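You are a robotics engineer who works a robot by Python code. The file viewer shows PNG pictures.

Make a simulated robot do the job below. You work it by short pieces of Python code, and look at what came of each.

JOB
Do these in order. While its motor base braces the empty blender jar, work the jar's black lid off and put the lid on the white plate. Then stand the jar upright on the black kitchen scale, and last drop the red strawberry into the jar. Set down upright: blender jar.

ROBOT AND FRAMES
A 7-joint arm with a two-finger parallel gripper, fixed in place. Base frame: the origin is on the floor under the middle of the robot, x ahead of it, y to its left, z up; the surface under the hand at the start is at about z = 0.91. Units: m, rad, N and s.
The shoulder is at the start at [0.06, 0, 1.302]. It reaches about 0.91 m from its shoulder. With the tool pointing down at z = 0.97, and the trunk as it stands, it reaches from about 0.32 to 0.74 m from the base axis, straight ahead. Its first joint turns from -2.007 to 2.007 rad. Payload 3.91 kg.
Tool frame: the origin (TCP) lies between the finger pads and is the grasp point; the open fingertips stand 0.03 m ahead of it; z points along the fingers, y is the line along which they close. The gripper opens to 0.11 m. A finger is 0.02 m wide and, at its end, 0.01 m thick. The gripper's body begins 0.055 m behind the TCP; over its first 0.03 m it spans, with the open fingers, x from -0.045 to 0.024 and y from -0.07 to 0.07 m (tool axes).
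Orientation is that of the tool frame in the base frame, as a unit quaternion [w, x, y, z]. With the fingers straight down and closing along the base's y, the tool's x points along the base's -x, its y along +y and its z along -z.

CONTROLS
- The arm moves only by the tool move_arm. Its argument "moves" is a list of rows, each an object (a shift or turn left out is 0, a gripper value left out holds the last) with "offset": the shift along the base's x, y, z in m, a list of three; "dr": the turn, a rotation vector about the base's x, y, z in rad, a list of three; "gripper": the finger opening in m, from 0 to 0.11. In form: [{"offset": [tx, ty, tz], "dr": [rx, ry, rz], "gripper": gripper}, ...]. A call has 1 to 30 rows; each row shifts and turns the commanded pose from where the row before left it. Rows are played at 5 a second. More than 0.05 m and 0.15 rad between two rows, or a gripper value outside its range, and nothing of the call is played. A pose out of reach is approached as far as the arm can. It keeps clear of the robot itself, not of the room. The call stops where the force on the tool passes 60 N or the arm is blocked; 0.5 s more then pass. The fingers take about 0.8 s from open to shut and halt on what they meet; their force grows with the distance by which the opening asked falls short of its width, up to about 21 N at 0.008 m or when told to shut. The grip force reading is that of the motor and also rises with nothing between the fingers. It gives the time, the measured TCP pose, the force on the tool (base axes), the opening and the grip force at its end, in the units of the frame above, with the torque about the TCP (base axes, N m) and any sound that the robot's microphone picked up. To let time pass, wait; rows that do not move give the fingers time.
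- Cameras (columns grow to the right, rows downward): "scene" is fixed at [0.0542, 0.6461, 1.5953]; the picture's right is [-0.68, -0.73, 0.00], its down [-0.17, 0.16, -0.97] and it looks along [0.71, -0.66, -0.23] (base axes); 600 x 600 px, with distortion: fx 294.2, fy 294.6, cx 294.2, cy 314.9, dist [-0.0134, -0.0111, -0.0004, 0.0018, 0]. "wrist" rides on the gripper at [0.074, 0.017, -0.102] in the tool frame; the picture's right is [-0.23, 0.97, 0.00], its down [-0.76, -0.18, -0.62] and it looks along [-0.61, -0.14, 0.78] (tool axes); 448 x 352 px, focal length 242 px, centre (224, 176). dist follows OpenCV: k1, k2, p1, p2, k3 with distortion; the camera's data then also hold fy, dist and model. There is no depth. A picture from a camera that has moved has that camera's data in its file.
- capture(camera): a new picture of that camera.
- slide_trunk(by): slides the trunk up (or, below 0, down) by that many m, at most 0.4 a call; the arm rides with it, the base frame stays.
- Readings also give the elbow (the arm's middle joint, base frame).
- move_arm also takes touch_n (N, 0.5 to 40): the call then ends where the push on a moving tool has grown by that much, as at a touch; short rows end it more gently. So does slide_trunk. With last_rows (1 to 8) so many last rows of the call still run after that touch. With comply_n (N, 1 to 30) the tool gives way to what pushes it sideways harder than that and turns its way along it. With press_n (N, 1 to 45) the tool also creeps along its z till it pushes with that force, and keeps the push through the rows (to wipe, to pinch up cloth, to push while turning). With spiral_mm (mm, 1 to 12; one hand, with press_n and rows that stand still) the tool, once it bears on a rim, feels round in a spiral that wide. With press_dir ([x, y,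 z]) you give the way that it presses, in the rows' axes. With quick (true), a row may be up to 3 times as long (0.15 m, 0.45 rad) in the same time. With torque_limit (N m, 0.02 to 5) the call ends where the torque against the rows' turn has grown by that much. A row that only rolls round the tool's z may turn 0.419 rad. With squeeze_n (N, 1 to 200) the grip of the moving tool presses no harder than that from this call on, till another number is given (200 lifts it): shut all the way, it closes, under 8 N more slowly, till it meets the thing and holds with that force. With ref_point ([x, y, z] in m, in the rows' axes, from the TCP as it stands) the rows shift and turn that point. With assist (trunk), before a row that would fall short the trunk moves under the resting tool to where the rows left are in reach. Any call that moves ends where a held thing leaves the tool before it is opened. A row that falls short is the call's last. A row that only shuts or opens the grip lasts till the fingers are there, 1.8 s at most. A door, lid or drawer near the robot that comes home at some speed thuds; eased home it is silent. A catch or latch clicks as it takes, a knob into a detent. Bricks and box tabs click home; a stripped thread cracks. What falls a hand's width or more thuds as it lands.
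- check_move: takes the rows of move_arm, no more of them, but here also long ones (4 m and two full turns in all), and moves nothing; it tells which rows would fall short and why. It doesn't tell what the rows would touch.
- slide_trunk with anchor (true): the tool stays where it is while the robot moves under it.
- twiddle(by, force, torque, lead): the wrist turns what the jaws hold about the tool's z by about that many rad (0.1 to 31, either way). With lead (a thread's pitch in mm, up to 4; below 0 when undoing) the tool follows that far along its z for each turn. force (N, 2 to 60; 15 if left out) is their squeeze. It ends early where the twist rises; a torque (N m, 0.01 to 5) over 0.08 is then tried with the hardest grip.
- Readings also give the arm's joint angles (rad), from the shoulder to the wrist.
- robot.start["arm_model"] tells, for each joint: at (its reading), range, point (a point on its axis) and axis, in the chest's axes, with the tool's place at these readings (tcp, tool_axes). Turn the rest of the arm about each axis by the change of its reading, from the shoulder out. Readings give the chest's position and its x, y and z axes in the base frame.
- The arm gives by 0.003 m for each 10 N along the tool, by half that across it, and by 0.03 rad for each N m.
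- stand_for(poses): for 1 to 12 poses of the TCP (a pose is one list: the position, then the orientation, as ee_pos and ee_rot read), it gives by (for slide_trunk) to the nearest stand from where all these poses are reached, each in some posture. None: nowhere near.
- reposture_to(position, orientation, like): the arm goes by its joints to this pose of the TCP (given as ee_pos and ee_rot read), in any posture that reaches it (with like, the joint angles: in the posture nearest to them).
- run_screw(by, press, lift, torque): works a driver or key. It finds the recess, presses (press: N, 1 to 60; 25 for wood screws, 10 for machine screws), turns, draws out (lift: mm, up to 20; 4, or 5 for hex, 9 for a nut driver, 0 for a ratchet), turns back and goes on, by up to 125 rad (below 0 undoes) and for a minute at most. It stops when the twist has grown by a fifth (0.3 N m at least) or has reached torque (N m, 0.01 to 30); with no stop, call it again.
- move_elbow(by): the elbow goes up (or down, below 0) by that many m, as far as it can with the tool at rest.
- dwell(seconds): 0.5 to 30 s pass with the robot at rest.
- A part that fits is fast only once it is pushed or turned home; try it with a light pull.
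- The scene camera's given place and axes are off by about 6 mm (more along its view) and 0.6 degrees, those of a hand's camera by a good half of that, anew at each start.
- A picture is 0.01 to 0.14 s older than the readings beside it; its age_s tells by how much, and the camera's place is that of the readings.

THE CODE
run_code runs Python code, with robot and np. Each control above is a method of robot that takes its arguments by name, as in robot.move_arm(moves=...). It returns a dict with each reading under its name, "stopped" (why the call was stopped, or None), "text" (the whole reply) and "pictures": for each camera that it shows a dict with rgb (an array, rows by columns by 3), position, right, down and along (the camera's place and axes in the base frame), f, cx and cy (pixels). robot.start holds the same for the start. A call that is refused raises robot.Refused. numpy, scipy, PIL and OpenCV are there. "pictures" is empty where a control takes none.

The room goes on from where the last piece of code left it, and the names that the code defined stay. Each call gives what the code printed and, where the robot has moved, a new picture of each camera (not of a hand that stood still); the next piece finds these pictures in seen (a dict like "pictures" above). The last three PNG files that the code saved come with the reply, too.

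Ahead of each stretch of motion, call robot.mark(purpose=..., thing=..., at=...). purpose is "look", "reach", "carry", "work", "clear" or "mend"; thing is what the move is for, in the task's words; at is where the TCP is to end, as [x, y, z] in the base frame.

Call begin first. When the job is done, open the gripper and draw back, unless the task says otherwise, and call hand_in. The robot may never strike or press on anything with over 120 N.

Request:
begin()

```text
The code runs in /workdir/runs/start0.
clock: 0.0
ee_pos: [0.332, 0.2528, 1.6399]
ee_rot: [0.002, -0.001, 1.0, 0.001]
ft_force: [-0.5, 0.1, -0.6]
torque: [-0.02, 0.01, 0.02]
finger_gap: 0.1099
grasp_force: 0.1
joint angles: [-0.752, 0.178, -0.002, 0.949, 0.0, 2.011, 0.75]
elbow: [0.1399, 0.0758, 1.6773]
trunk travel left (down, up): [-0.887, 0.103]
chest position: [-0.0004, 0.0001, 1.3022]
chest axes: [[1.0, 0.0004, -0.0001], [-0.0004, 1.0, -0.0001], [0.0001, 0.0001, 1.0]]
at 0 s; pictures: scene, wrist
```

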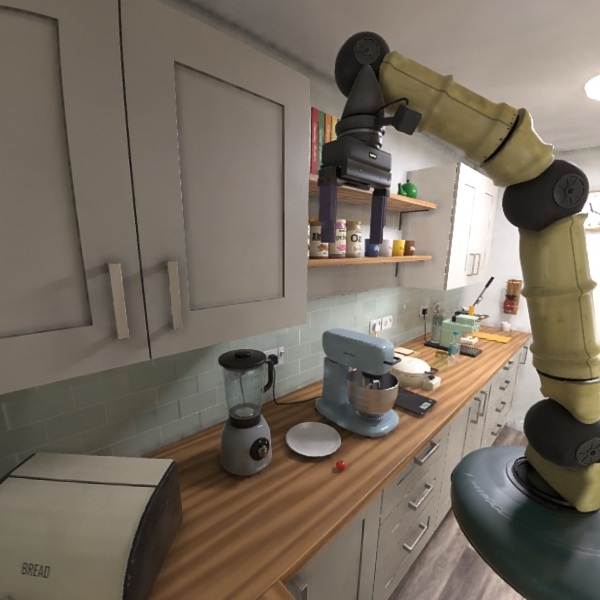

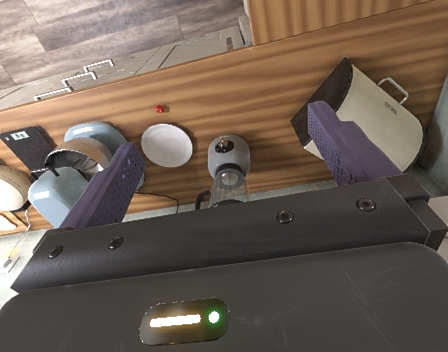

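```python
import cv2, json
from PIL import Image
s=robot.start
print(s.keys())
for k,v in s.items():
    if k not in('pictures',): print(k, v)
for c,p in s['pictures'].items():
    print(c,{k:(v if k!='rgb' else v.shape) for k,v in p.items()})
def crop(p,box,sc,name):
    im=Image.fromarray(p['rgb']).crop(box)
    im=im.resize((im.width*sc,im.height*sc),Image.BICUBIC); im.save(name)
S0=s['pictures']['scene'];W0=s['pictures']['wrist']
crop(S0,(190,320,370,500),6,'a.png')
crop(S0,(300,300,500,480),5,'b.png')
crop(W0,(0,60,300,260),4,'c.png')
```

```text
dict_keys(['stopped', 'text', 'clock', 'ee_pos', 'ee_rot', 'ft_force', 'torque', 'finger_gap', 'grasp_force', 'joint angles', 'elbow', 'trunk travel left (down, up)', 'chest position', 'chest axes', 'pictures', 'arm_model'])
stopped None
text clock: 0.0
ee_pos: [0.332, 0.2528, 1.6399]
ee_rot: [0.002, -0.001, 1.0, 0.001]
ft_force: [-0.5, 0.1, -0.6]
torque: [-0.02, 0.01, 0.02]
finger_gap: 0.1099
grasp_force: 0.1
joint angles: [-0.752, 0.178, -0.002, 0.949, 0.0, 2.011, 0.75]
elbow: [0.1399, 0.0758, 1.6773]
trunk travel left (down, up): [-0.887, 0.103]
chest position: [-0.0004, 0.0001, 1.3022]
chest axes: [[1.0, 0.0004, -0.0001], [-0.0004, 1.0, -0.0001], [0.0001, 0.0001, 1.0]]
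clock 0.0
ee_pos [0.332, 0.2528, 1.6399]
ee_rot [0.002, -0.001, 1.0, 0.001]
ft_force [-0.5, 0.1, -0.6]
torque [-0.02, 0.01, 0.02]
finger_gap 0.1099
grasp_force 0.1
joint angles [-0.752, 0.178, -0.002, 0.949, 0.0, 2.011, 0.75]
elbow [0.1399, 0.0758, 1.6773]
trunk travel left (down, up) [-0.887, 0.103]
chest position [-0.0004, 0.0001, 1.3022]
chest axes [[1.0, 0.0004, -0.0001], [-0.0004, 1.0, -0.0001], [0.0001, 0.0001, 1.0]]
arm_model {'at': [-0.75224, 0.17733, -0.00192, 0.95033, 0.0, 2.00992, 0.74997], 'range': [[-1.95477, 1.95477], [-0.31416, 2.70526], [-2.56563, 2.56563], [0.03491, 2.56563], [-2.86234, 2.86234], [-2.00713, 2.00713], [-3.00197, 3.00197]], 'point': [[0.0598, -0.0001, -0.0998], [0.0598, -0.0001, 0.0002], [0.0748, 0.0139, 0.1149], [0.1368, 0.0719, 0.376], [0.1909, 0.1223, 0.4527], [0.3308, 0.2528, 0.5436], [0.3311, 0.253, 0.4736]], 'axis': [[0.0001, 0.0001, -1.0], [-0.6833, 0.7302, 0.0], [0.1287, 0.1204, 0.9843], [-0.682, 0.7314, -0.0004], [0.6606, 0.6161, 0.429], [-0.6819, 0.7314, -0.0004], [0.0034, 0.0026, -1.0]], 'slides': [False, False, False, False, False, False, False], 'tcp': [0.3315, 0.2534, 0.3386], 'tool_axes': [[-1.0, -0.0005, -0.0034], [-0.0005, 1.0, 0.0026], [0.0034, 0.0026, -1.0]]}
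scene {'position': array([0.0542, 0.6461, 1.5953]), 'right': array([-0.6812, -0.7321,  0.    ]), 'down': array([-0.1672,  0.1556, -0.9736]), 'along': array([ 0.7127, -0.6632, -0.2284]), 'f': 294.2, 'cx': 294.2, 'cy': 314.9, 'fy': 294.6, 'dist': array([-0.0134, -0.0111, -0.0004,  0.0018,  0.    ]), 'model': 'radial', 'age_s': 0.059, 'rgb': (600, 600, 3)}
wrist {'position': array([0.2578, 0.2707, 1.7411]), 'right': array([0.2272, 0.9738, 0.0041]), 'down': array([ 0.7591, -0.1797,  0.6257]), 'along': array([ 0.6101, -0.1391, -0.78  ]), 'f': 241.9, 'cx': 224.0, 'cy': 176.0, 'age_s': 0.044, 'rgb': (352, 448, 3)}
at 0 s; pictures: a.png, b.png, c.png
```

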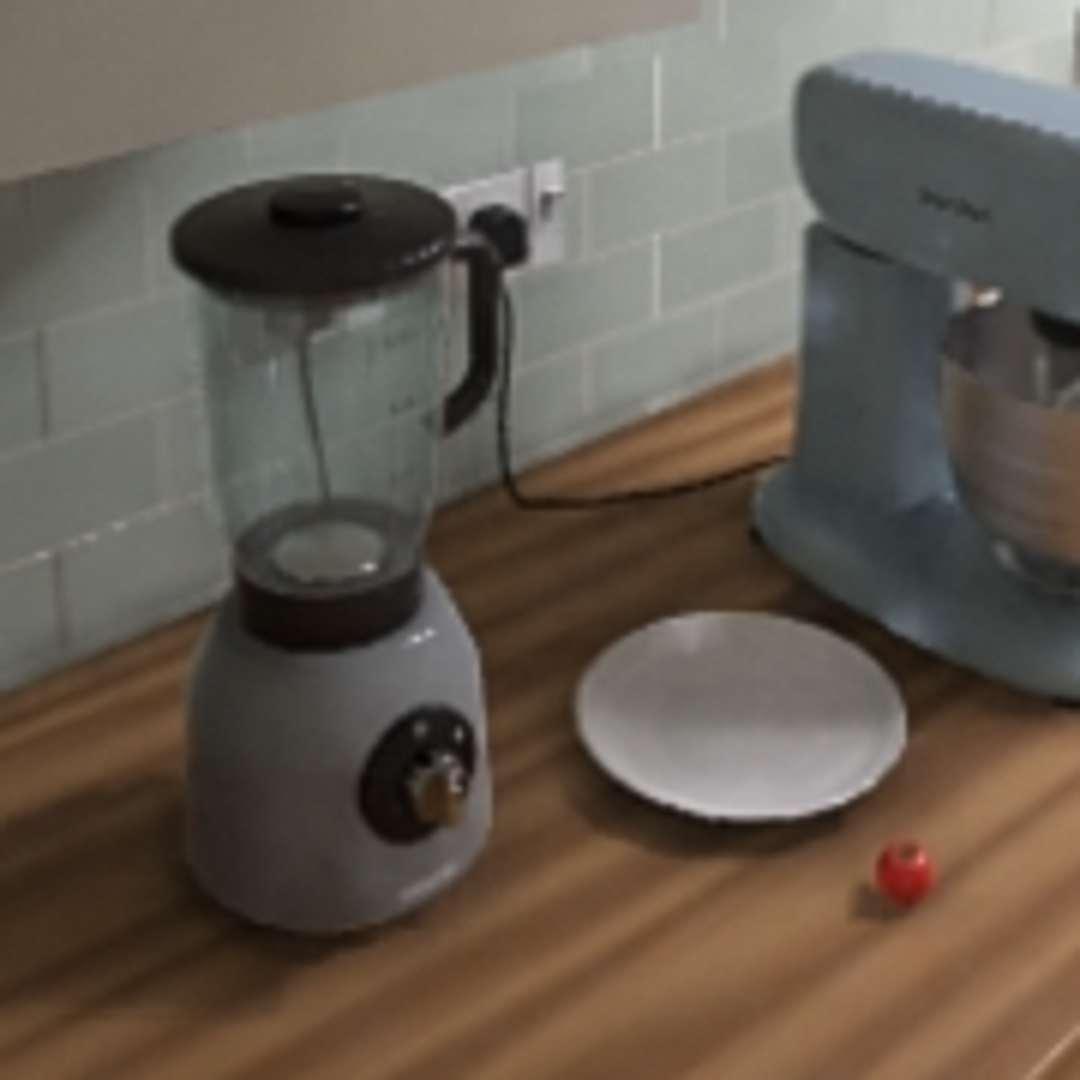

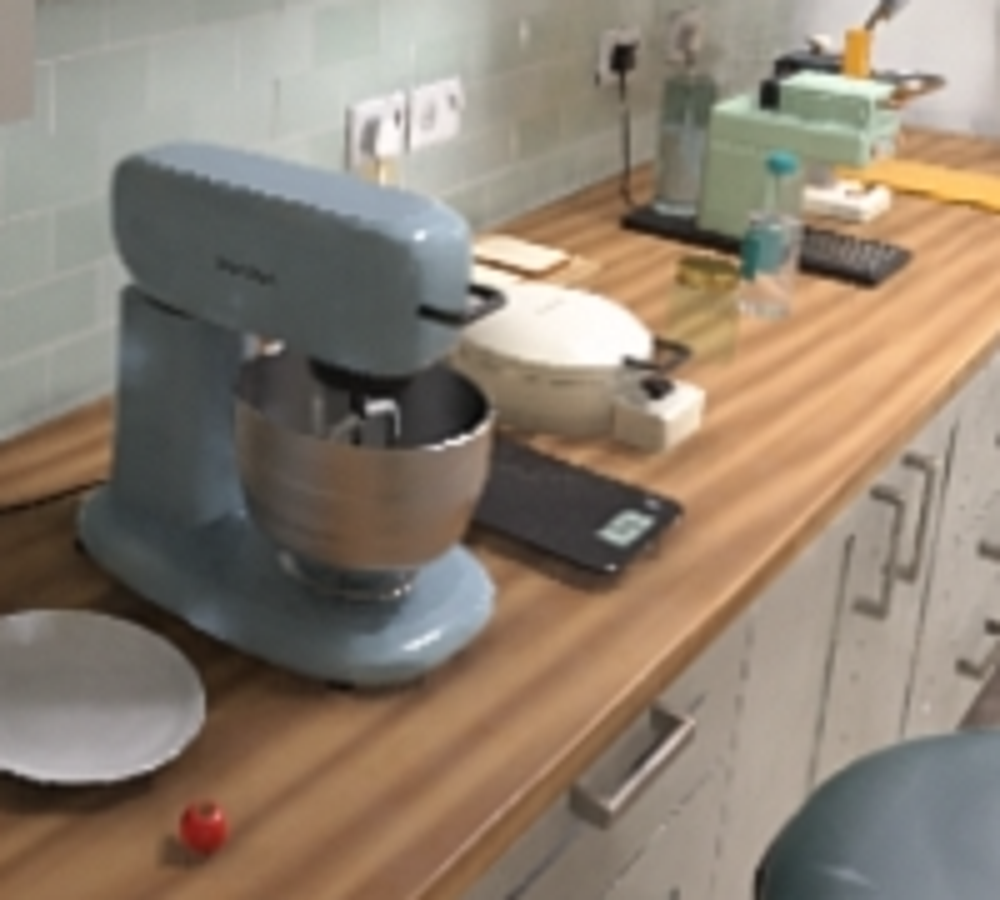

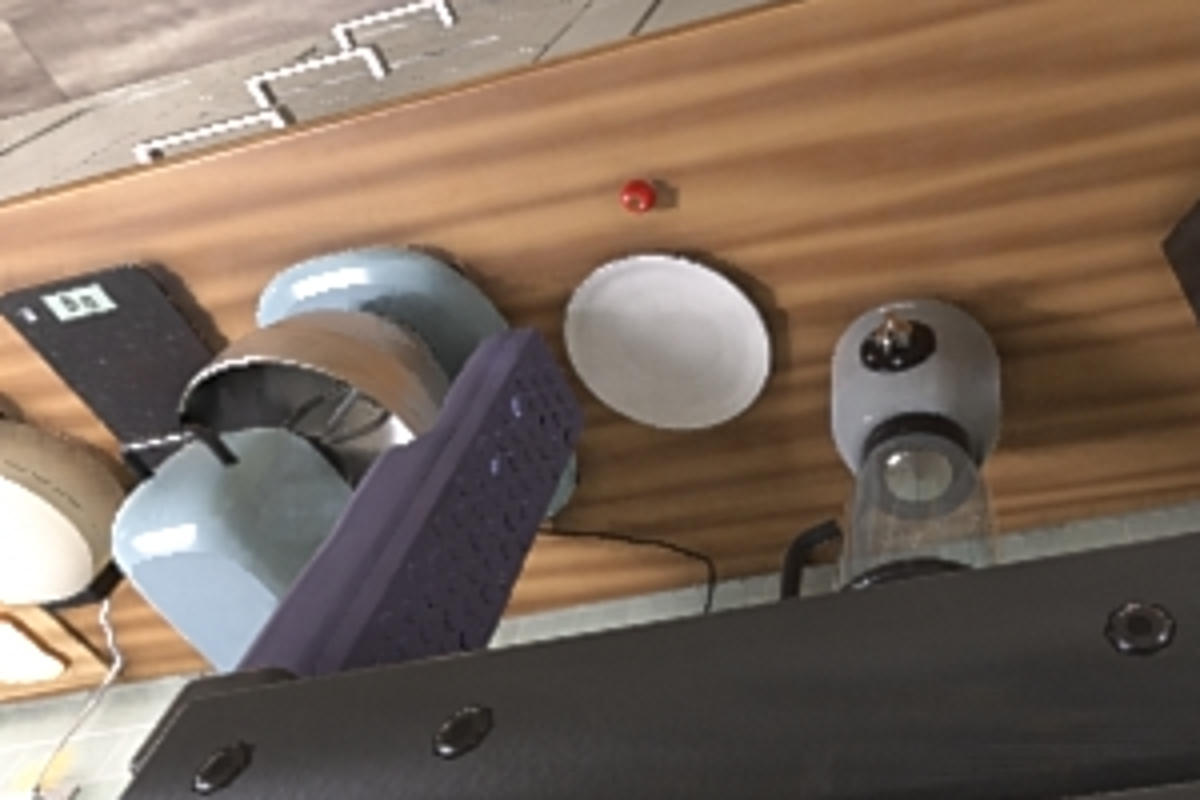

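```python
from scipy.spatial.transform import Rotation as R
np.set_printoptions(precision=4,suppress=True,linewidth=160)
def camR(p):
    M=np.array([p['right'],p['down'],p['along']],float).T
    u,_,vt=np.linalg.svd(M); return u@vt
def K(p): return np.array([[p['f'],0,p['cx']],[0,p.get('fy',p['f']),p['cy']],[0,0,1.]])
def ray(p,uv):
    d=np.array(p.get('dist',np.zeros(5)),float)
    n=cv2.undistortPoints(np.array([[uv]],float),K(p),d)[0,0]
    v=camR(p)@np.array([n[0],n[1],1]); return np.array(p['position'],float),v/np.linalg.norm(v)
def proj(p,X):
    X=np.atleast_2d(np.array(X,float)); Xc=(X-p['position'])@camR(p)
    d=np.array(p.get('dist',np.zeros(5)),float)
    return cv2.projectPoints(Xc,np.zeros(3),np.zeros(3),K(p),d)[0][:,0]
def onz(p,uv,z):
    o,d=ray(p,uv); return o+d*(z-o[2])/d[2]
def onx(p,uv,x):
    o,d=ray(p,uv); return o+d*(x-o[0])/d[0]
def tri(*obs):
    A=np.zeros((3,3));b=np.zeros(3);rs=[]
    for p,uv in obs:
        o,d=ray(p,uv);M=np.eye(3)-np.outer(d,d);A+=M;b+=M@o;rs.append((o,M))
    X=np.linalg.solve(A,b); return X,[round(float(np.linalg.norm(M@(X-o))),4) for o,M in rs]
a=lambda x,y:(190+x/6-.5,320+y/6-.5)
b=lambda x,y:(300+x/5-.5,300+y/5-.5)
c=lambda x,y:(0+x/4-.5,60+y/4-.5)
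print('berry',tri((S0,a(905,873)),(W0,c(638,196))))
print('plate',tri((S0,a(741,713)),(W0,c(668,341))))
print('dial',tri((S0,a(440,795)),(W0,c(892,328))))
print('jar floor',tri((S0,a(329,552)),(W0,c(917,474))))
print('scale disp',tri((S0,b(626,528)),(W0,c(78,302))))
print('handle bottom',tri((S0,a(447,420)),(W0,c(835,528))))
for uv in [c(0,297),c(150,262),c(125,455),c(215,355)]: print('scale w',onz(W0,uv,.93))
for uv in [b(612,574),b(683,507),b(495,432),b(472,522)]: print('scale s',onz(S0,uv,.93))
for uv in [c(0,205),c(760,5)]: print('edge',onz(W0,uv,.91))
for uv in [c(500,620),c(1190,503)]: print('back',onz(W0,uv,.91))
for uv in [a(0,697),a(790,355)]: print('back',onz(S0,uv,.91))
```

```text
berry (array([ 0.565 , -0.0446,  0.8778]), [0.0029, 0.0029])
plate (array([ 0.7159, -0.0718,  0.8865]), [0.0042, 0.0042])
dial (array([0.7149, 0.1643, 0.9532]), [0.0037, 0.0037])
jar floor (array([0.812 , 0.1649, 1.0544]), [0.0038, 0.0038])
scale disp (array([ 0.5397, -0.6339,  0.8783]), [0.0021, 0.0021])
handle bottom (array([0.8052, 0.0893, 1.1126]), [0.0006, 0.0006])
scale w [ 0.5    -0.6479  0.93  ]
scale w [ 0.501  -0.4862  0.93  ]
scale w [ 0.6887 -0.6683  0.93  ]
scale w [ 0.6019 -0.4941  0.93  ]
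scale s [ 0.4828 -0.4611  0.93  ]
scale s [ 0.487  -0.6119  0.93  ]
scale s [ 0.6723 -0.6247  0.93  ]
scale s [ 0.6021 -0.453   0.93  ]
edge [ 0.4275 -0.5969  0.91  ]
edge [0.4242 0.1225 0.91  ]
back [ 1.0345 -0.4217  0.91  ]
back [1.0369 0.4336 0.91  ]
back [1.0199 0.2804 0.91  ]
back [ 1.0122 -0.4406  0.91  ]
at 0 s; pictures: none, as the robot has not moved
```

```python
crop(S0,(0,0,600,600),2,'a.png')
crop(S0,(290,90,450,270),6,'b.png')
crop(W0,(0,0,448,352),3,'c.png')
for x in (0.66,0.68,0.70,0.72):
    print(x,[onx(S0,uv,x) for uv in [(0,394),(151,359),(306,323),(310,79)]])
for z in (.87,.89,.91):
    print(z,onz(S0,a(905,873),z+.015),onz(W0,c(638,196),z+.015))
```

```text
0.66 [array([0.66  , 0.7077, 1.3749]), array([0.66  , 0.4795, 1.3728]), array([0.66  , 0.0337, 1.3682]), array([0.66  , 0.0282, 2.0138])]
0.68 [array([0.68  , 0.7098, 1.3676]), array([0.68  , 0.474 , 1.3655]), array([0.68  , 0.0134, 1.3608]), array([0.68  , 0.0078, 2.0277])]
0.7 [array([0.7   , 0.7118, 1.3603]), array([0.7   , 0.4685, 1.3581]), array([ 0.7   , -0.0068,  1.3533]), array([ 0.7   , -0.0126,  2.0415])]
0.72 [array([0.72  , 0.7139, 1.3531]), array([0.72  , 0.463 , 1.3508]), array([ 0.72  , -0.027 ,  1.3458]), array([ 0.72  , -0.033 ,  2.0553])]
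0.87 [ 0.5625 -0.0365  0.885 ] [ 0.5599 -0.0434  0.885 ]
0.89 [ 0.5482 -0.0173  0.905 ] [ 0.5528 -0.036   0.905 ]
0.91 [0.5339 0.0019 0.925 ] [ 0.5458 -0.0287  0.925 ]
at 0 s; pictures: a.png, b.png, c.png
```

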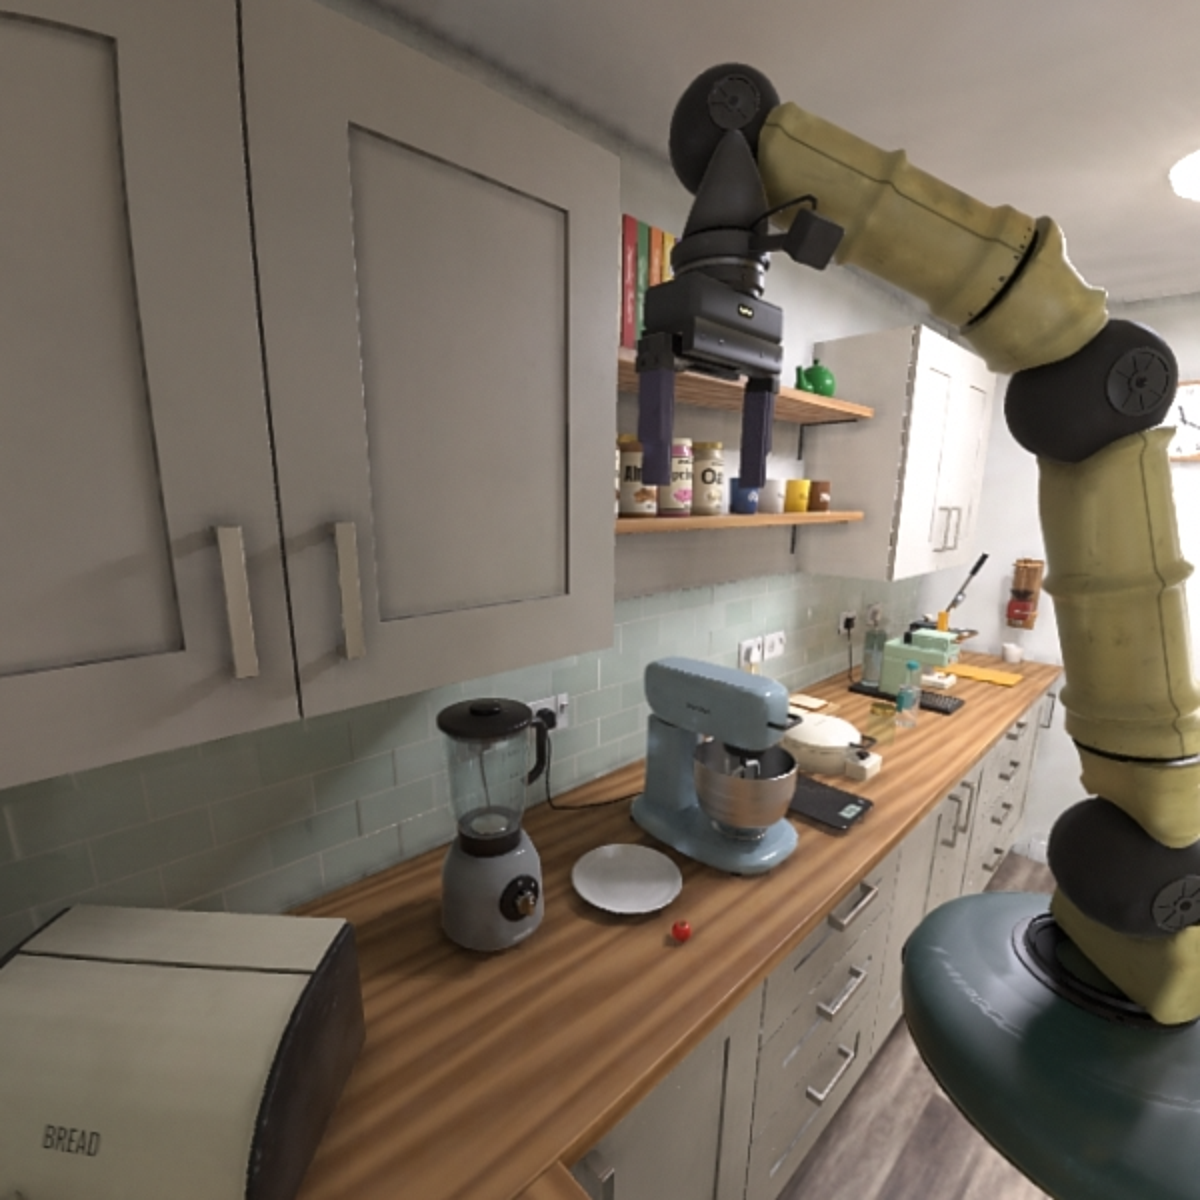

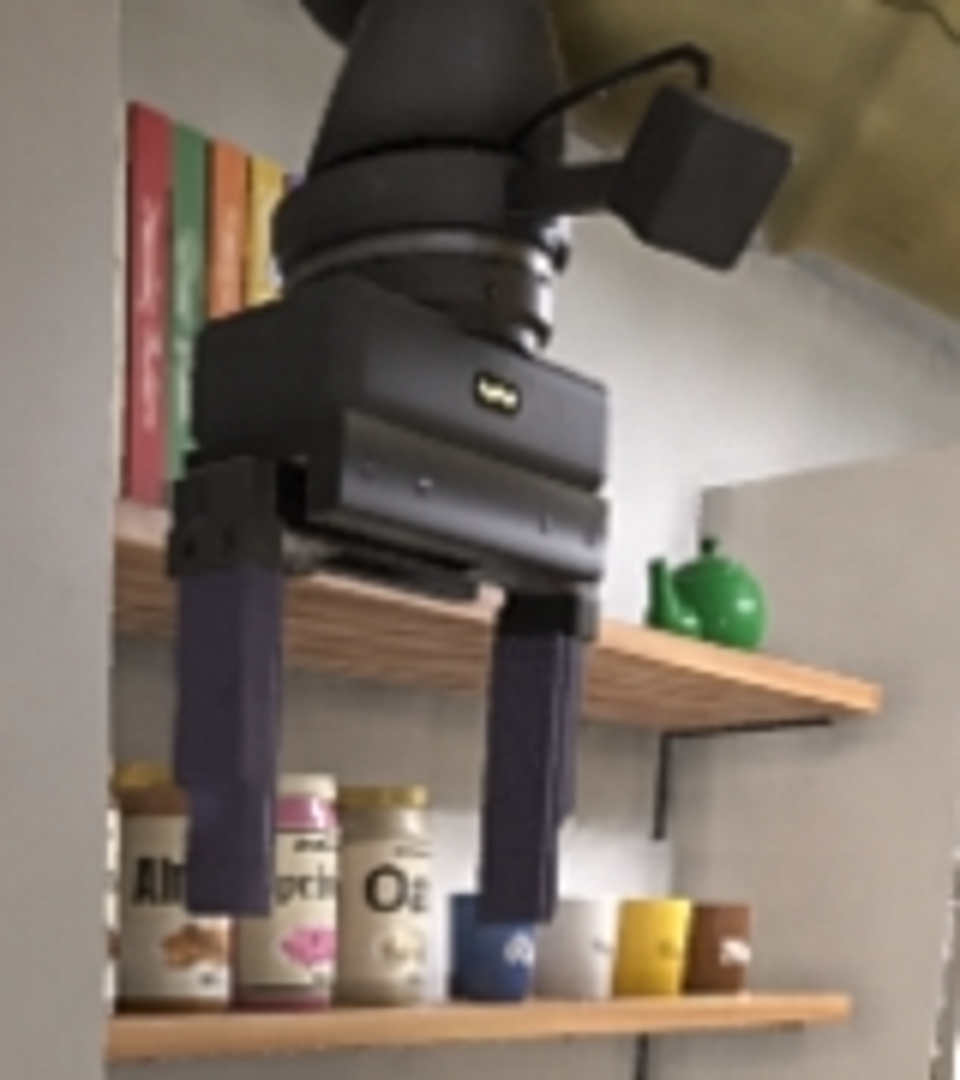

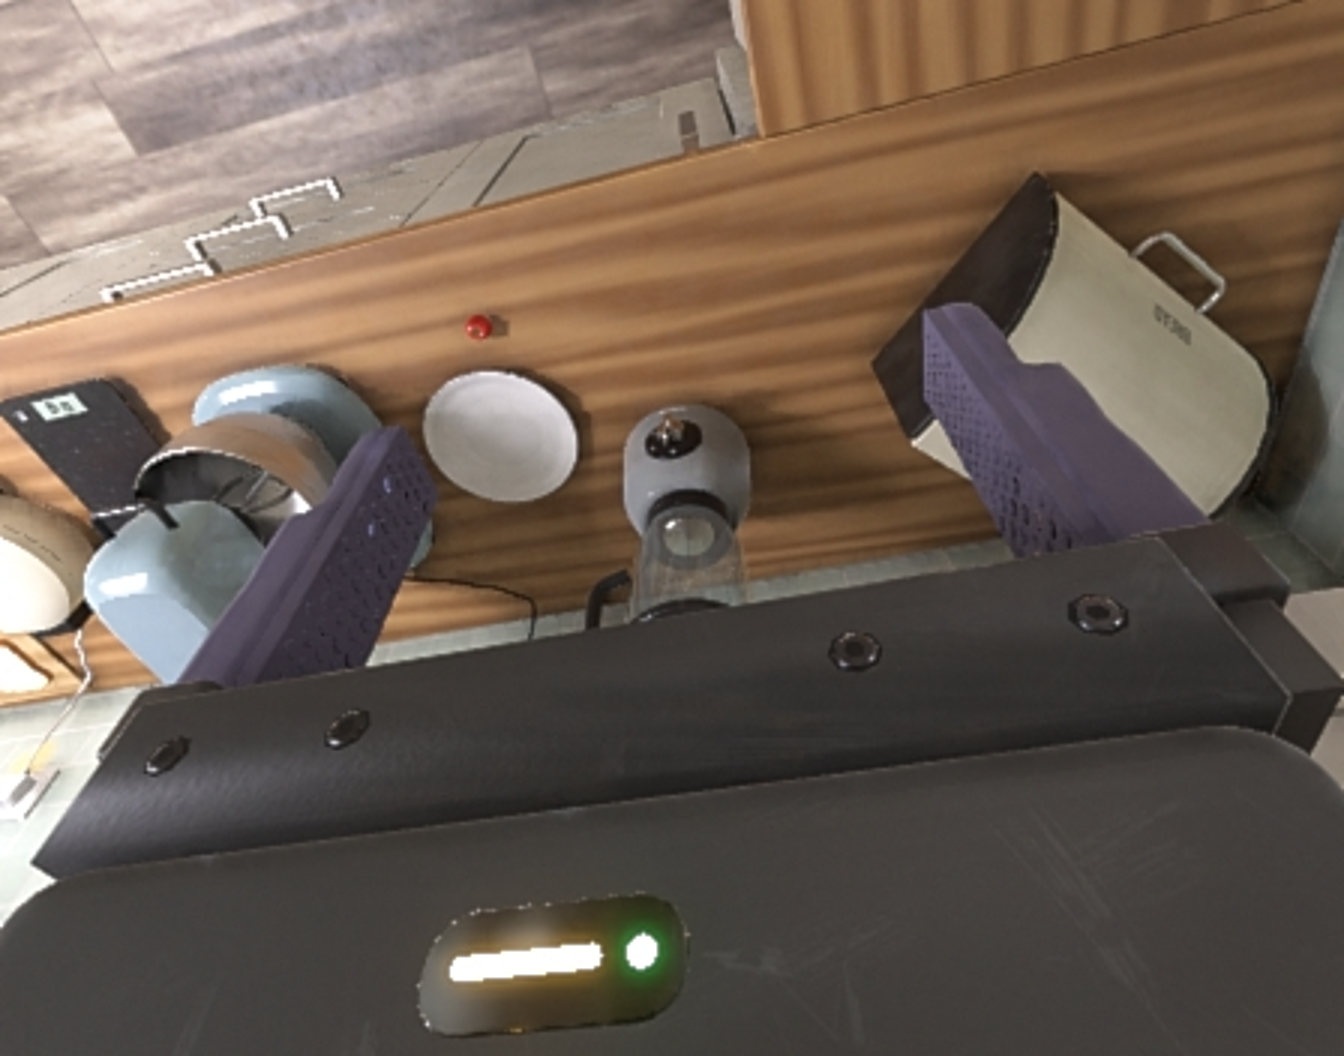

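```python
from scipy.ndimage import map_coordinates, gaussian_filter
from scipy.optimize import least_squares
def edgepts(p,A,B,n=12,w=3,sig=.7):
    im=gaussian_filter(p['rgb'].astype(float),(sig,sig,0))
    A=np.array(A,float);B=np.array(B,float);t=(B-A)/np.linalg.norm(B-A);nn=np.array([-t[1],t[0]])
    out=[];L=np.linalg.norm(B-A)/n/2
    ss=np.arange(-w,w+.01,.1)
    for f in (np.arange(n)+.5)/n:
        C=A+(B-A)*f
        g=C[None,None]+ss[:,None,None]*nn+np.linspace(-L,L,9)[None,:,None]*t
        pr=np.stack([map_coordinates(im[...,k],[g[...,1],g[...,0]],order=3,mode='nearest').mean(1) for k in range(3)],1)
        gr=np.linalg.norm(np.gradient(pr,axis=0),axis=1)
        out.append(C+nn*ss[gr.argmax()])
    return np.array(out)
def show(p,box,sc,name,pts=(),lines=(),gain=1,gam=1):
    im=Image.fromarray((255*np.clip(p['rgb']/255.*gain,0,1)**gam).astype(np.uint8)).crop(box)
    im=np.array(im.resize((im.width*sc,im.height*sc),Image.BICUBIC))
    T=lambda q:(int(round((q[0]-box[0]+.5)*sc)),int(round((q[1]-box[1]+.5)*sc)))
    for q in pts: cv2.circle(im,T(q),2,(0,255,0),-1)
    for l in lines:
        for i in range(len(l)-1): cv2.line(im,T(l[i]),T(l[i+1]),(255,255,0),1,cv2.LINE_AA)
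    Image.fromarray(im).save(name)
def Rq(q): return R.from_quat([q[1],q[2],q[3],q[0]])
def qR(r):
    q=r.as_quat(); return [q[3],q[0],q[1],q[2]]
LS={'cabbot':((5,393),(300,324.5),'y'),'cabside':((309.5,85),(307,315),'z'),'cabtop':((165,3),(305,76),'y'),
'edge':((292,575),(520,347),'y'),'back1':((150,455),(220,424),'y'),'back2':((266,403),(320,380),'y'),'cab2':((459,168),(445.5,287),'z')}
ES={k:edgepts(S0,v[0],v[1]) for k,v in LS.items()}
LW={'edge':((5,108.5),(250,46),'y'),'back1':((130,214),(190,203),'y'),'back2':((252,192),(330,179),'y')}
EW={k:edgepts(W0,v[0],v[1]) for k,v in LW.items()}
def fingers(pos,rot,gap):
    out=[]
    for sg in(1,-1):
        pts=np.array([[.01,sg*gap/2,.03],[-.01,sg*gap/2,.03],[-.01,sg*(gap/2+.01),.03],[.01,sg*(gap/2+.01),.03],[.01,sg*gap/2,.03]])
        out.append(Rq(rot).apply(pts)+pos)
    return out
F=fingers(s['ee_pos'],s['ee_rot'],.11)
show(S0,(0,0,600,600),2,'a.png',np.vstack(list(ES.values())))
show(S0,(300,200,400,260),10,'b.png',lines=[proj(S0,f) for f in F])
show(W0,(0,0,448,352),3,'c.png',np.vstack(list(EW.values())),lines=[proj(W0,f) for f in F])
```

```text
at 0 s; pictures: a.png, b.png, c.png
```

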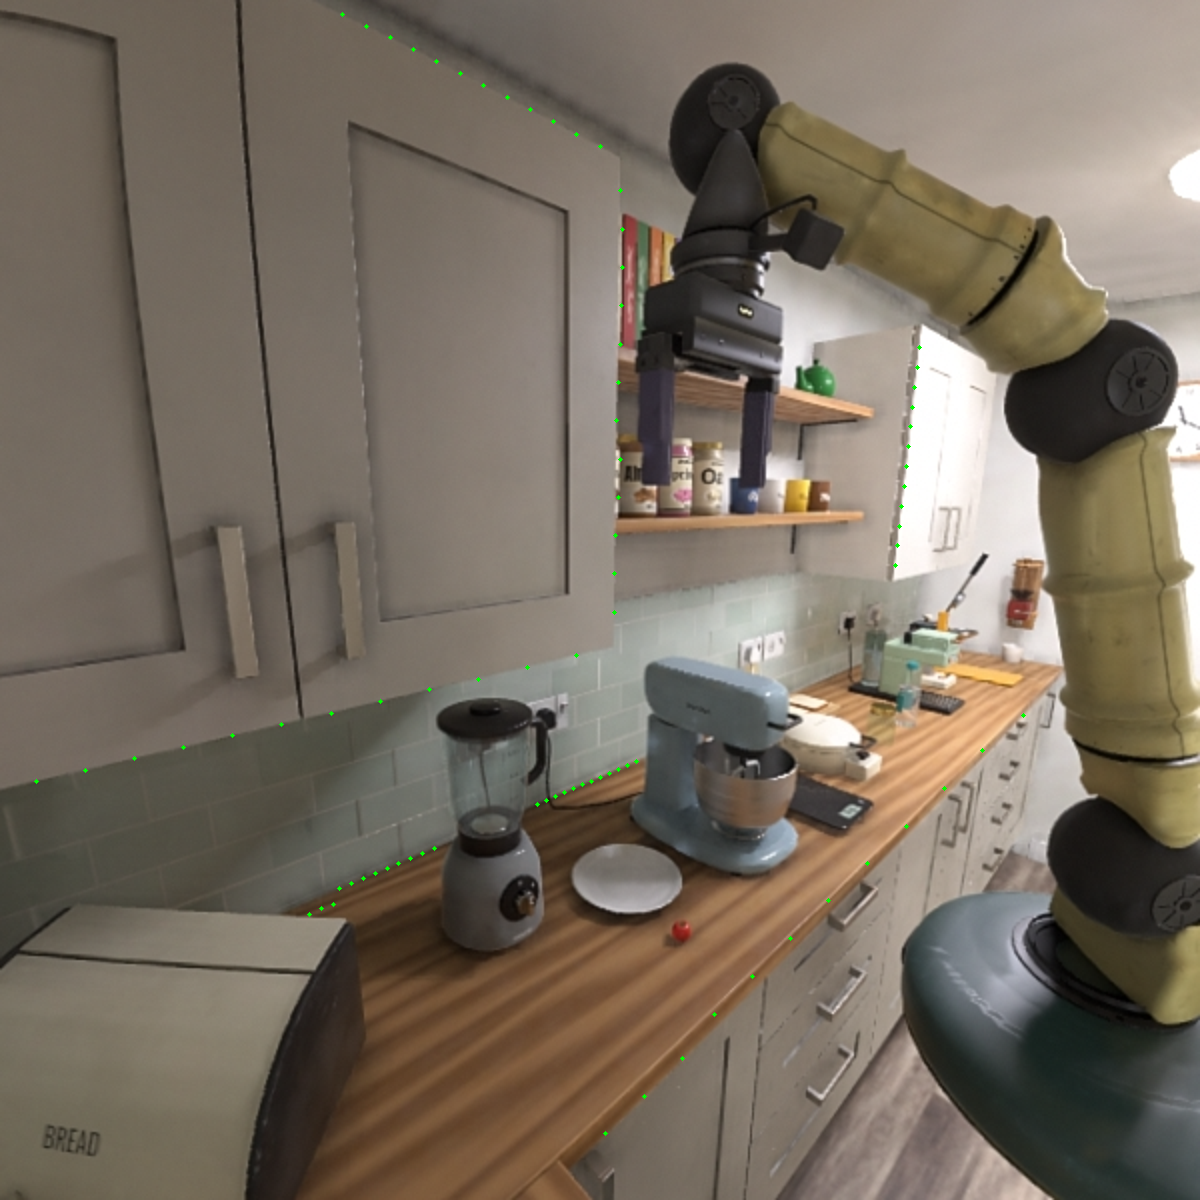

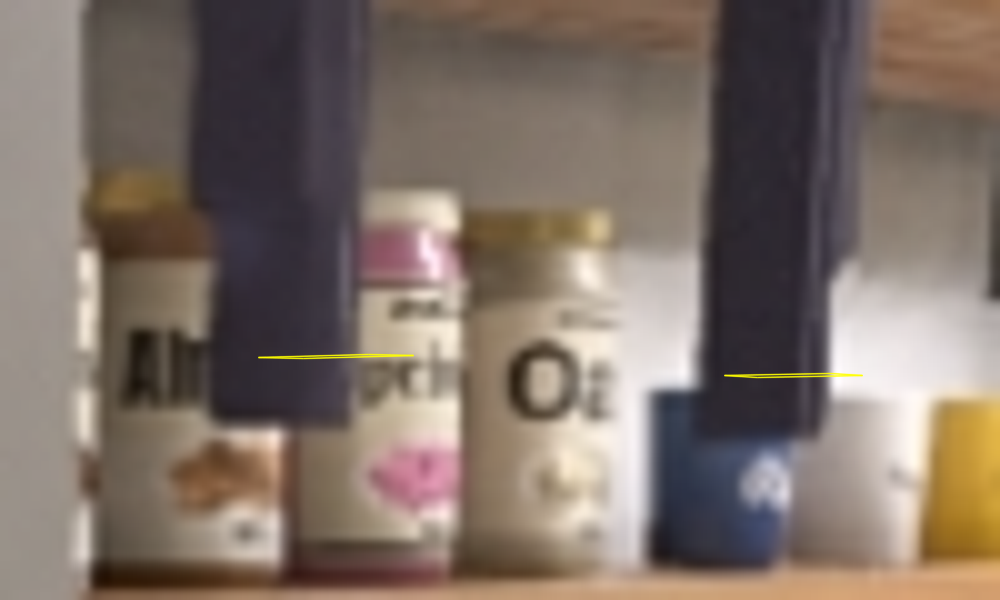

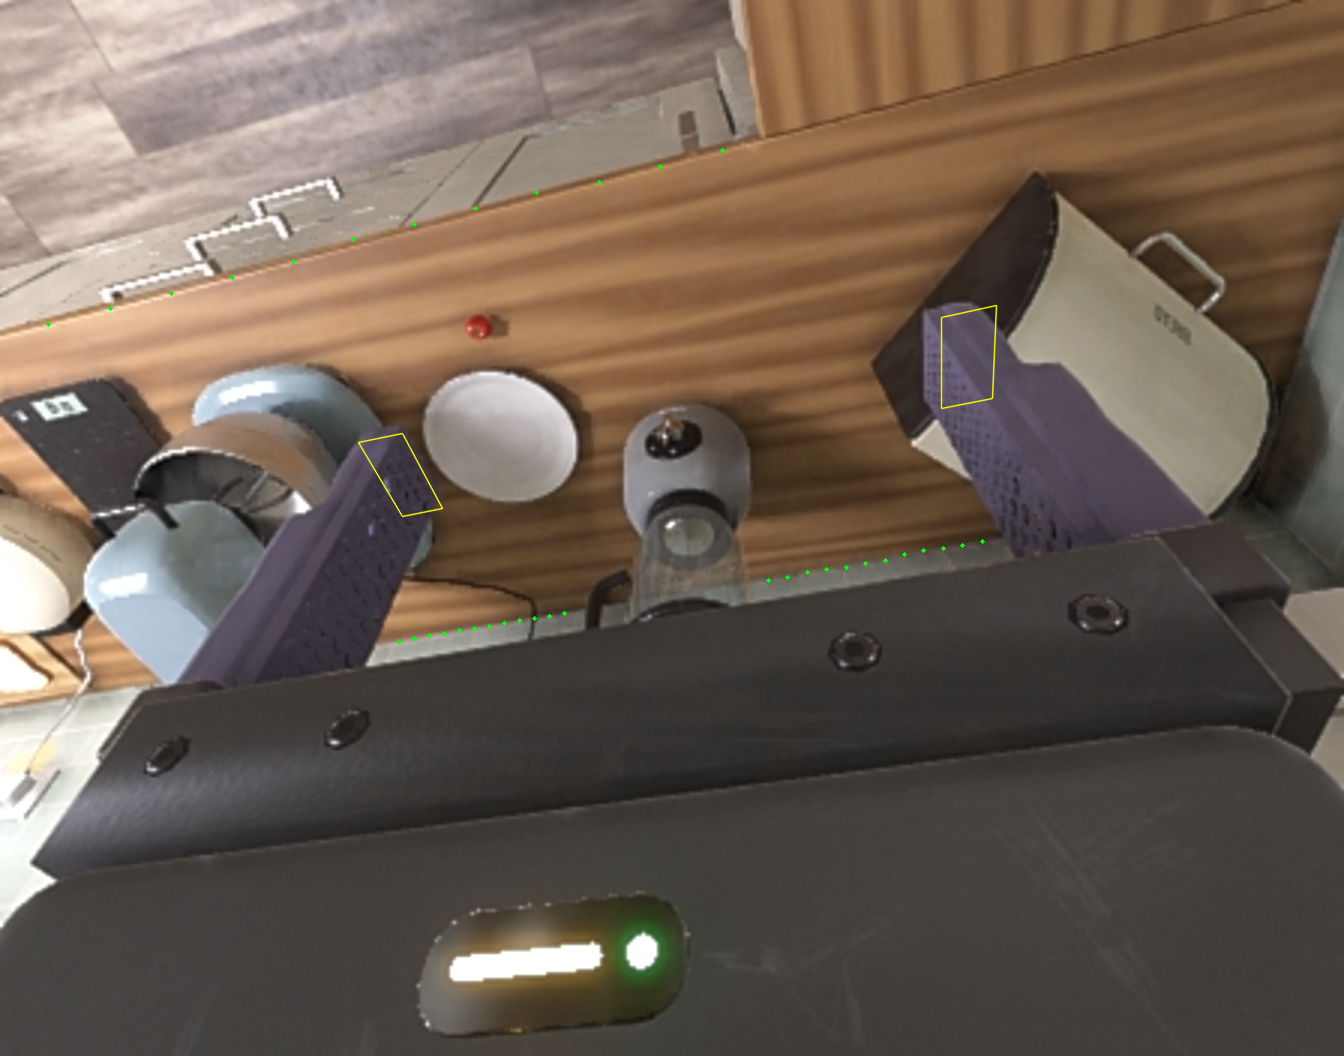

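```python
def corr(p,d):
    q=dict(p);M=camR(p);M2=M@R.from_rotvec(d[:3]).as_matrix()
    q['right'],q['down'],q['along']=M2.T;q['position']=np.array(p['position'])+M@d[3:6];return q
isS=lambda p:'fy' in p and p['rgb'].shape[0]==600
KNOWN=[(S0,F[0][:4].mean(0),(327.7,241.8),.6),(S0,F[1][:4].mean(0),(375.9,243.2),.6),
 (W0,F[0][0],(924/3-.5,311/3-.5),1),(W0,F[0][1],(925/3-.5,402/3-.5),1),(W0,F[1][0],(403/3-.5,427/3-.5),1),(W0,F[1][1],(437/3-.5,500/3-.5),1)]
PTS={'berry':[(S0,a(905,873)),(W0,c(638,196))],'plate':[(S0,a(741,713)),(W0,c(668,341))],'dial':[(S0,a(440,795)),(W0,c(892,328))],
'jarfloor':[(S0,a(329,552)),(W0,c(917,474))],'disp':[(S0,b(626,528)),(W0,c(78,302))],'corner':[(S0,(560/2-.5,1160/2-.5)),(W0,(763/3-.5,137/3-.5))]}
LINES=[(S0,ES['cabbot'],'y'),(S0,ES['cabtop'],'y'),(S0,ES['cabside'],'z'),(S0,ES['cab2'],'z'),(S0,ES['edge'],'y'),(W0,EW['edge'],'y')]
BACK=[(S0,ES['back1'][3:]),(S0,ES['back2'][3:]),(W0,EW['back1']),(W0,EW['back2'])]
def solve(verbose=True):
    names=list(PTS)
    def res(x):
        C=lambda p:corr(p,x[:6] if isS(p) else x[6:12])
        r=list(x[:6]/[.008,.008,.008,.005,.005,.009])+list(x[6:12]/[.005,.005,.005,.003,.003,.004])
        yaw,zc,xb=x[12:15]; r+=[yaw/.02,(zc-.91)/.005]
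        for p,X,uv,sg in KNOWN: r+=list((proj(C(p),X)[0]-uv)/sg)
        for i,n in enumerate(names):
            X=x[15+3*i:18+3*i]
            for p,uv in PTS[n]: r+=list((proj(C(p),X)[0]-uv)/.6)
            if n=='corner': r.append((X[2]-zc)/.002)
        dy=np.array([-np.sin(yaw),np.cos(yaw),0])
        for p,E,k in LINES:
            q=C(p);D=np.array([ray(q,e)[1] for e in E]);v=dy if k=='y' else np.array([0,0,1.])
            n=np.cross(D.mean(0),v);n/=np.linalg.norm(n);r+=list(D@n*p['f']/.6)
        for p,E in BACK:
            q=C(p);D=np.array([ray(q,e)[1] for e in E]);n=np.cross(np.array([xb,0,zc])-q['position'],dy);n/=np.linalg.norm(n);r+=list(D@n*p['f']/1.)
        return np.array(r)
    x0=np.r_[np.zeros(12),0,.91,1.03,np.concatenate([tri(*PTS[n])[0] for n in names])]
    o=least_squares(res,x0,loss='soft_l1',diff_step=None,x_scale=.01)
    sd=np.sqrt(np.diag(np.linalg.inv(o.jac.T@o.jac)))
    x=o.x
    if verbose:
        print('cost',o.cost,len(o.fun));print('scene',x[:6],sd[:6]);print('wrist',x[6:12],sd[6:12]);print('yaw,zc,xb',x[12:15],sd[12:15])
        for i,n in enumerate(names): print(n,x[15+3*i:18+3*i],sd[15+3*i:18+3*i])
    return x
XC=solve()
CC=lambda p:corr(p,XC[:6] if isS(p) else XC[6:12])
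```

```text
cost 38.347076361786904 165
scene [ 0.0063  0.0032 -0.0058  0.0072 -0.0088  0.0104] [0.003  0.0044 0.0025 0.0023 0.0019 0.0041]
wrist [-0.0011 -0.0036 -0.0015  0.0025  0.0018 -0.004 ] [0.004  0.0041 0.0033 0.0008 0.0007 0.0011]
yaw,zc,xb [0.0016 0.9102 1.0403] [0.0044 0.0048 0.0073]
berry [ 0.5477 -0.0326  0.9225] [0.0047 0.0054 0.0075]
plate [ 0.6911 -0.0582  0.932 ] [0.0067 0.0065 0.0082]
dial [0.6916 0.1668 0.9928] [0.0057 0.004  0.0068]
jarfloor [0.7844 0.1679 1.0896] [0.0067 0.0041 0.0062]
disp [ 0.5218 -0.5906  0.9294] [0.0064 0.0148 0.0102]
corner [0.4267 0.3276 0.9102] [0.0032 0.003  0.0052]
at 0 s; pictures: none, as the robot has not moved
```

```python
S=CC(S0);W=CC(W0)
def circ(cx,cy,z,r,n=60): t=np.linspace(0,2*np.pi,n);return np.c_[cx+r*np.cos(t),cy+r*np.sin(t),np.full(n,z)]
JX,JY=.784,.168
def onaxis(p,uv,cx=None,cy=None):
    cx=JX if cx is None else cx;cy=JY if cy is None else cy
    o,d=ray(p,uv);t=((np.array([cx,cy])-o[:2])@d[:2])/(d[:2]@d[:2]);X=o+t*d
    return X,np.linalg.norm(X[:2]-[cx,cy])
for n,uv in dict(lidL=a(170,240),lidR=a(458,225),knobL=a(269,205),knobR=a(363,200),knobtop=a(316,195),jarTL=a(195,295),jarTR=a(447,280),jarmL=a(212,480),jarmR=a(440,470),collL=a(238,585),collR=a(421,570),collBL=a(242,615),collBR=a(420,600),baseL=a(187,850),baseR=a(493,820),hTop=a(490,250),hOut=a(502,300),hIn=a(470,300),hLow=a(495,380),hBot=a(447,425)).items(): print(n,onaxis(S,uv))
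for x in (.68,.70,.72): print(x,[onx(S,uv,x) for uv in [(0,394),(151,359),(306,323),(310,79)]])
for uv in [c(0,297),c(150,262),c(125,455),c(215,355)]: print('scale w',onz(W,uv,.93))
for uv in [b(612,574),b(683,507),b(495,432),b(472,522)]: print('scale s',onz(S,uv,.93))
for uv in [a(575,710),a(907,720),a(740,611),a(745,820)]: print('plate',onz(S,uv,.93))
show(S0,(205,335,290,440),11,'a.png',gam=.55)
show(W0,(185,125,265,215),12,'b.png',gam=.7)
show(S0,(325,450,357,482),24,'c.png',gam=.8)
```

```text
lidL (array([0.8183, 0.2333, 1.2743]), np.float64(0.07376754703086584))
lidR (array([0.7411, 0.1117, 1.2732]), np.float64(0.07077609146282848))
knobL (array([0.7966, 0.1889, 1.2878]), np.float64(0.02439852885764224))
knobR (array([0.7712, 0.1492, 1.2877]), np.float64(0.022751898341919492))
knobtop (array([0.7844, 0.1687, 1.2915]), np.float64(0.0007910426500842603))
jarTL (array([0.814 , 0.2235, 1.2435]), np.float64(0.06305977199898226))
jarTR (array([0.7452, 0.1163, 1.243 ]), np.float64(0.06462468518314542))
jarmL (array([0.8126, 0.2203, 1.1401]), np.float64(0.059562922773531084))
jarmR (array([0.7489, 0.1206, 1.1352]), np.float64(0.05899745108954574))
collL (array([0.8081, 0.2108, 1.0773]), np.float64(0.04913001071984341))
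collR (array([0.7561, 0.1293, 1.0763]), np.float64(0.047672815608093125))
collBL (array([0.8075, 0.2097, 1.0593]), np.float64(0.04786575306033814))
collBR (array([0.7567, 0.1301, 1.0582]), np.float64(0.04673592599821637))
baseL (array([0.8221, 0.2426, 0.9227]), np.float64(0.0837591530920264))
baseR (array([0.7318, 0.1018, 0.9196]), np.float64(0.08429236656427119))
hTop (array([0.7299, 0.0998, 1.2597]), np.float64(0.08700072971805442))
hOut (array([0.7258, 0.0956, 1.2322]), np.float64(0.0928830553060298))
hIn (array([0.7373, 0.1076, 1.232 ]), np.float64(0.076320240730516))
hLow (array([0.7287, 0.0986, 1.1871]), np.float64(0.0887395707216587))
hBot (array([0.7461, 0.1174, 1.1613]), np.float64(0.06317184733527037))
0.68 [array([0.68  , 0.6927, 1.3749]), array([0.68  , 0.4584, 1.3747]), array([ 0.68  , -0.0003,  1.3739]), array([ 0.68  , -0.0001,  2.0378])]
0.7 [array([0.7   , 0.6947, 1.3676]), array([0.7   , 0.4528, 1.3675]), array([ 0.7   , -0.0206,  1.3666]), array([ 0.7   , -0.0204,  2.0518])]
0.72 [array([0.72  , 0.6966, 1.3603]), array([0.72  , 0.4472, 1.3602]), array([ 0.72  , -0.041 ,  1.3592]), array([ 0.72  , -0.0408,  2.0659])]
scale w [ 0.501  -0.6577  0.93  ]
scale w [ 0.5021 -0.4939  0.93  ]
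scale w [ 0.6917 -0.6786  0.93  ]
scale w [ 0.6039 -0.5019  0.93  ]
scale s [ 0.4956 -0.509   0.93  ]
scale s [ 0.5005 -0.6663  0.93  ]
scale s [ 0.691 -0.68   0.93 ]
scale s [ 0.6179 -0.5008  0.93  ]
plate [0.7638 0.0123 0.93  ]
plate [ 0.6219 -0.1284  0.93  ]
plate [ 0.7685 -0.1377  0.93  ]
plate [0.6277 0.0071 0.93  ]
at 0 s; pictures: a.png, b.png, c.png
```

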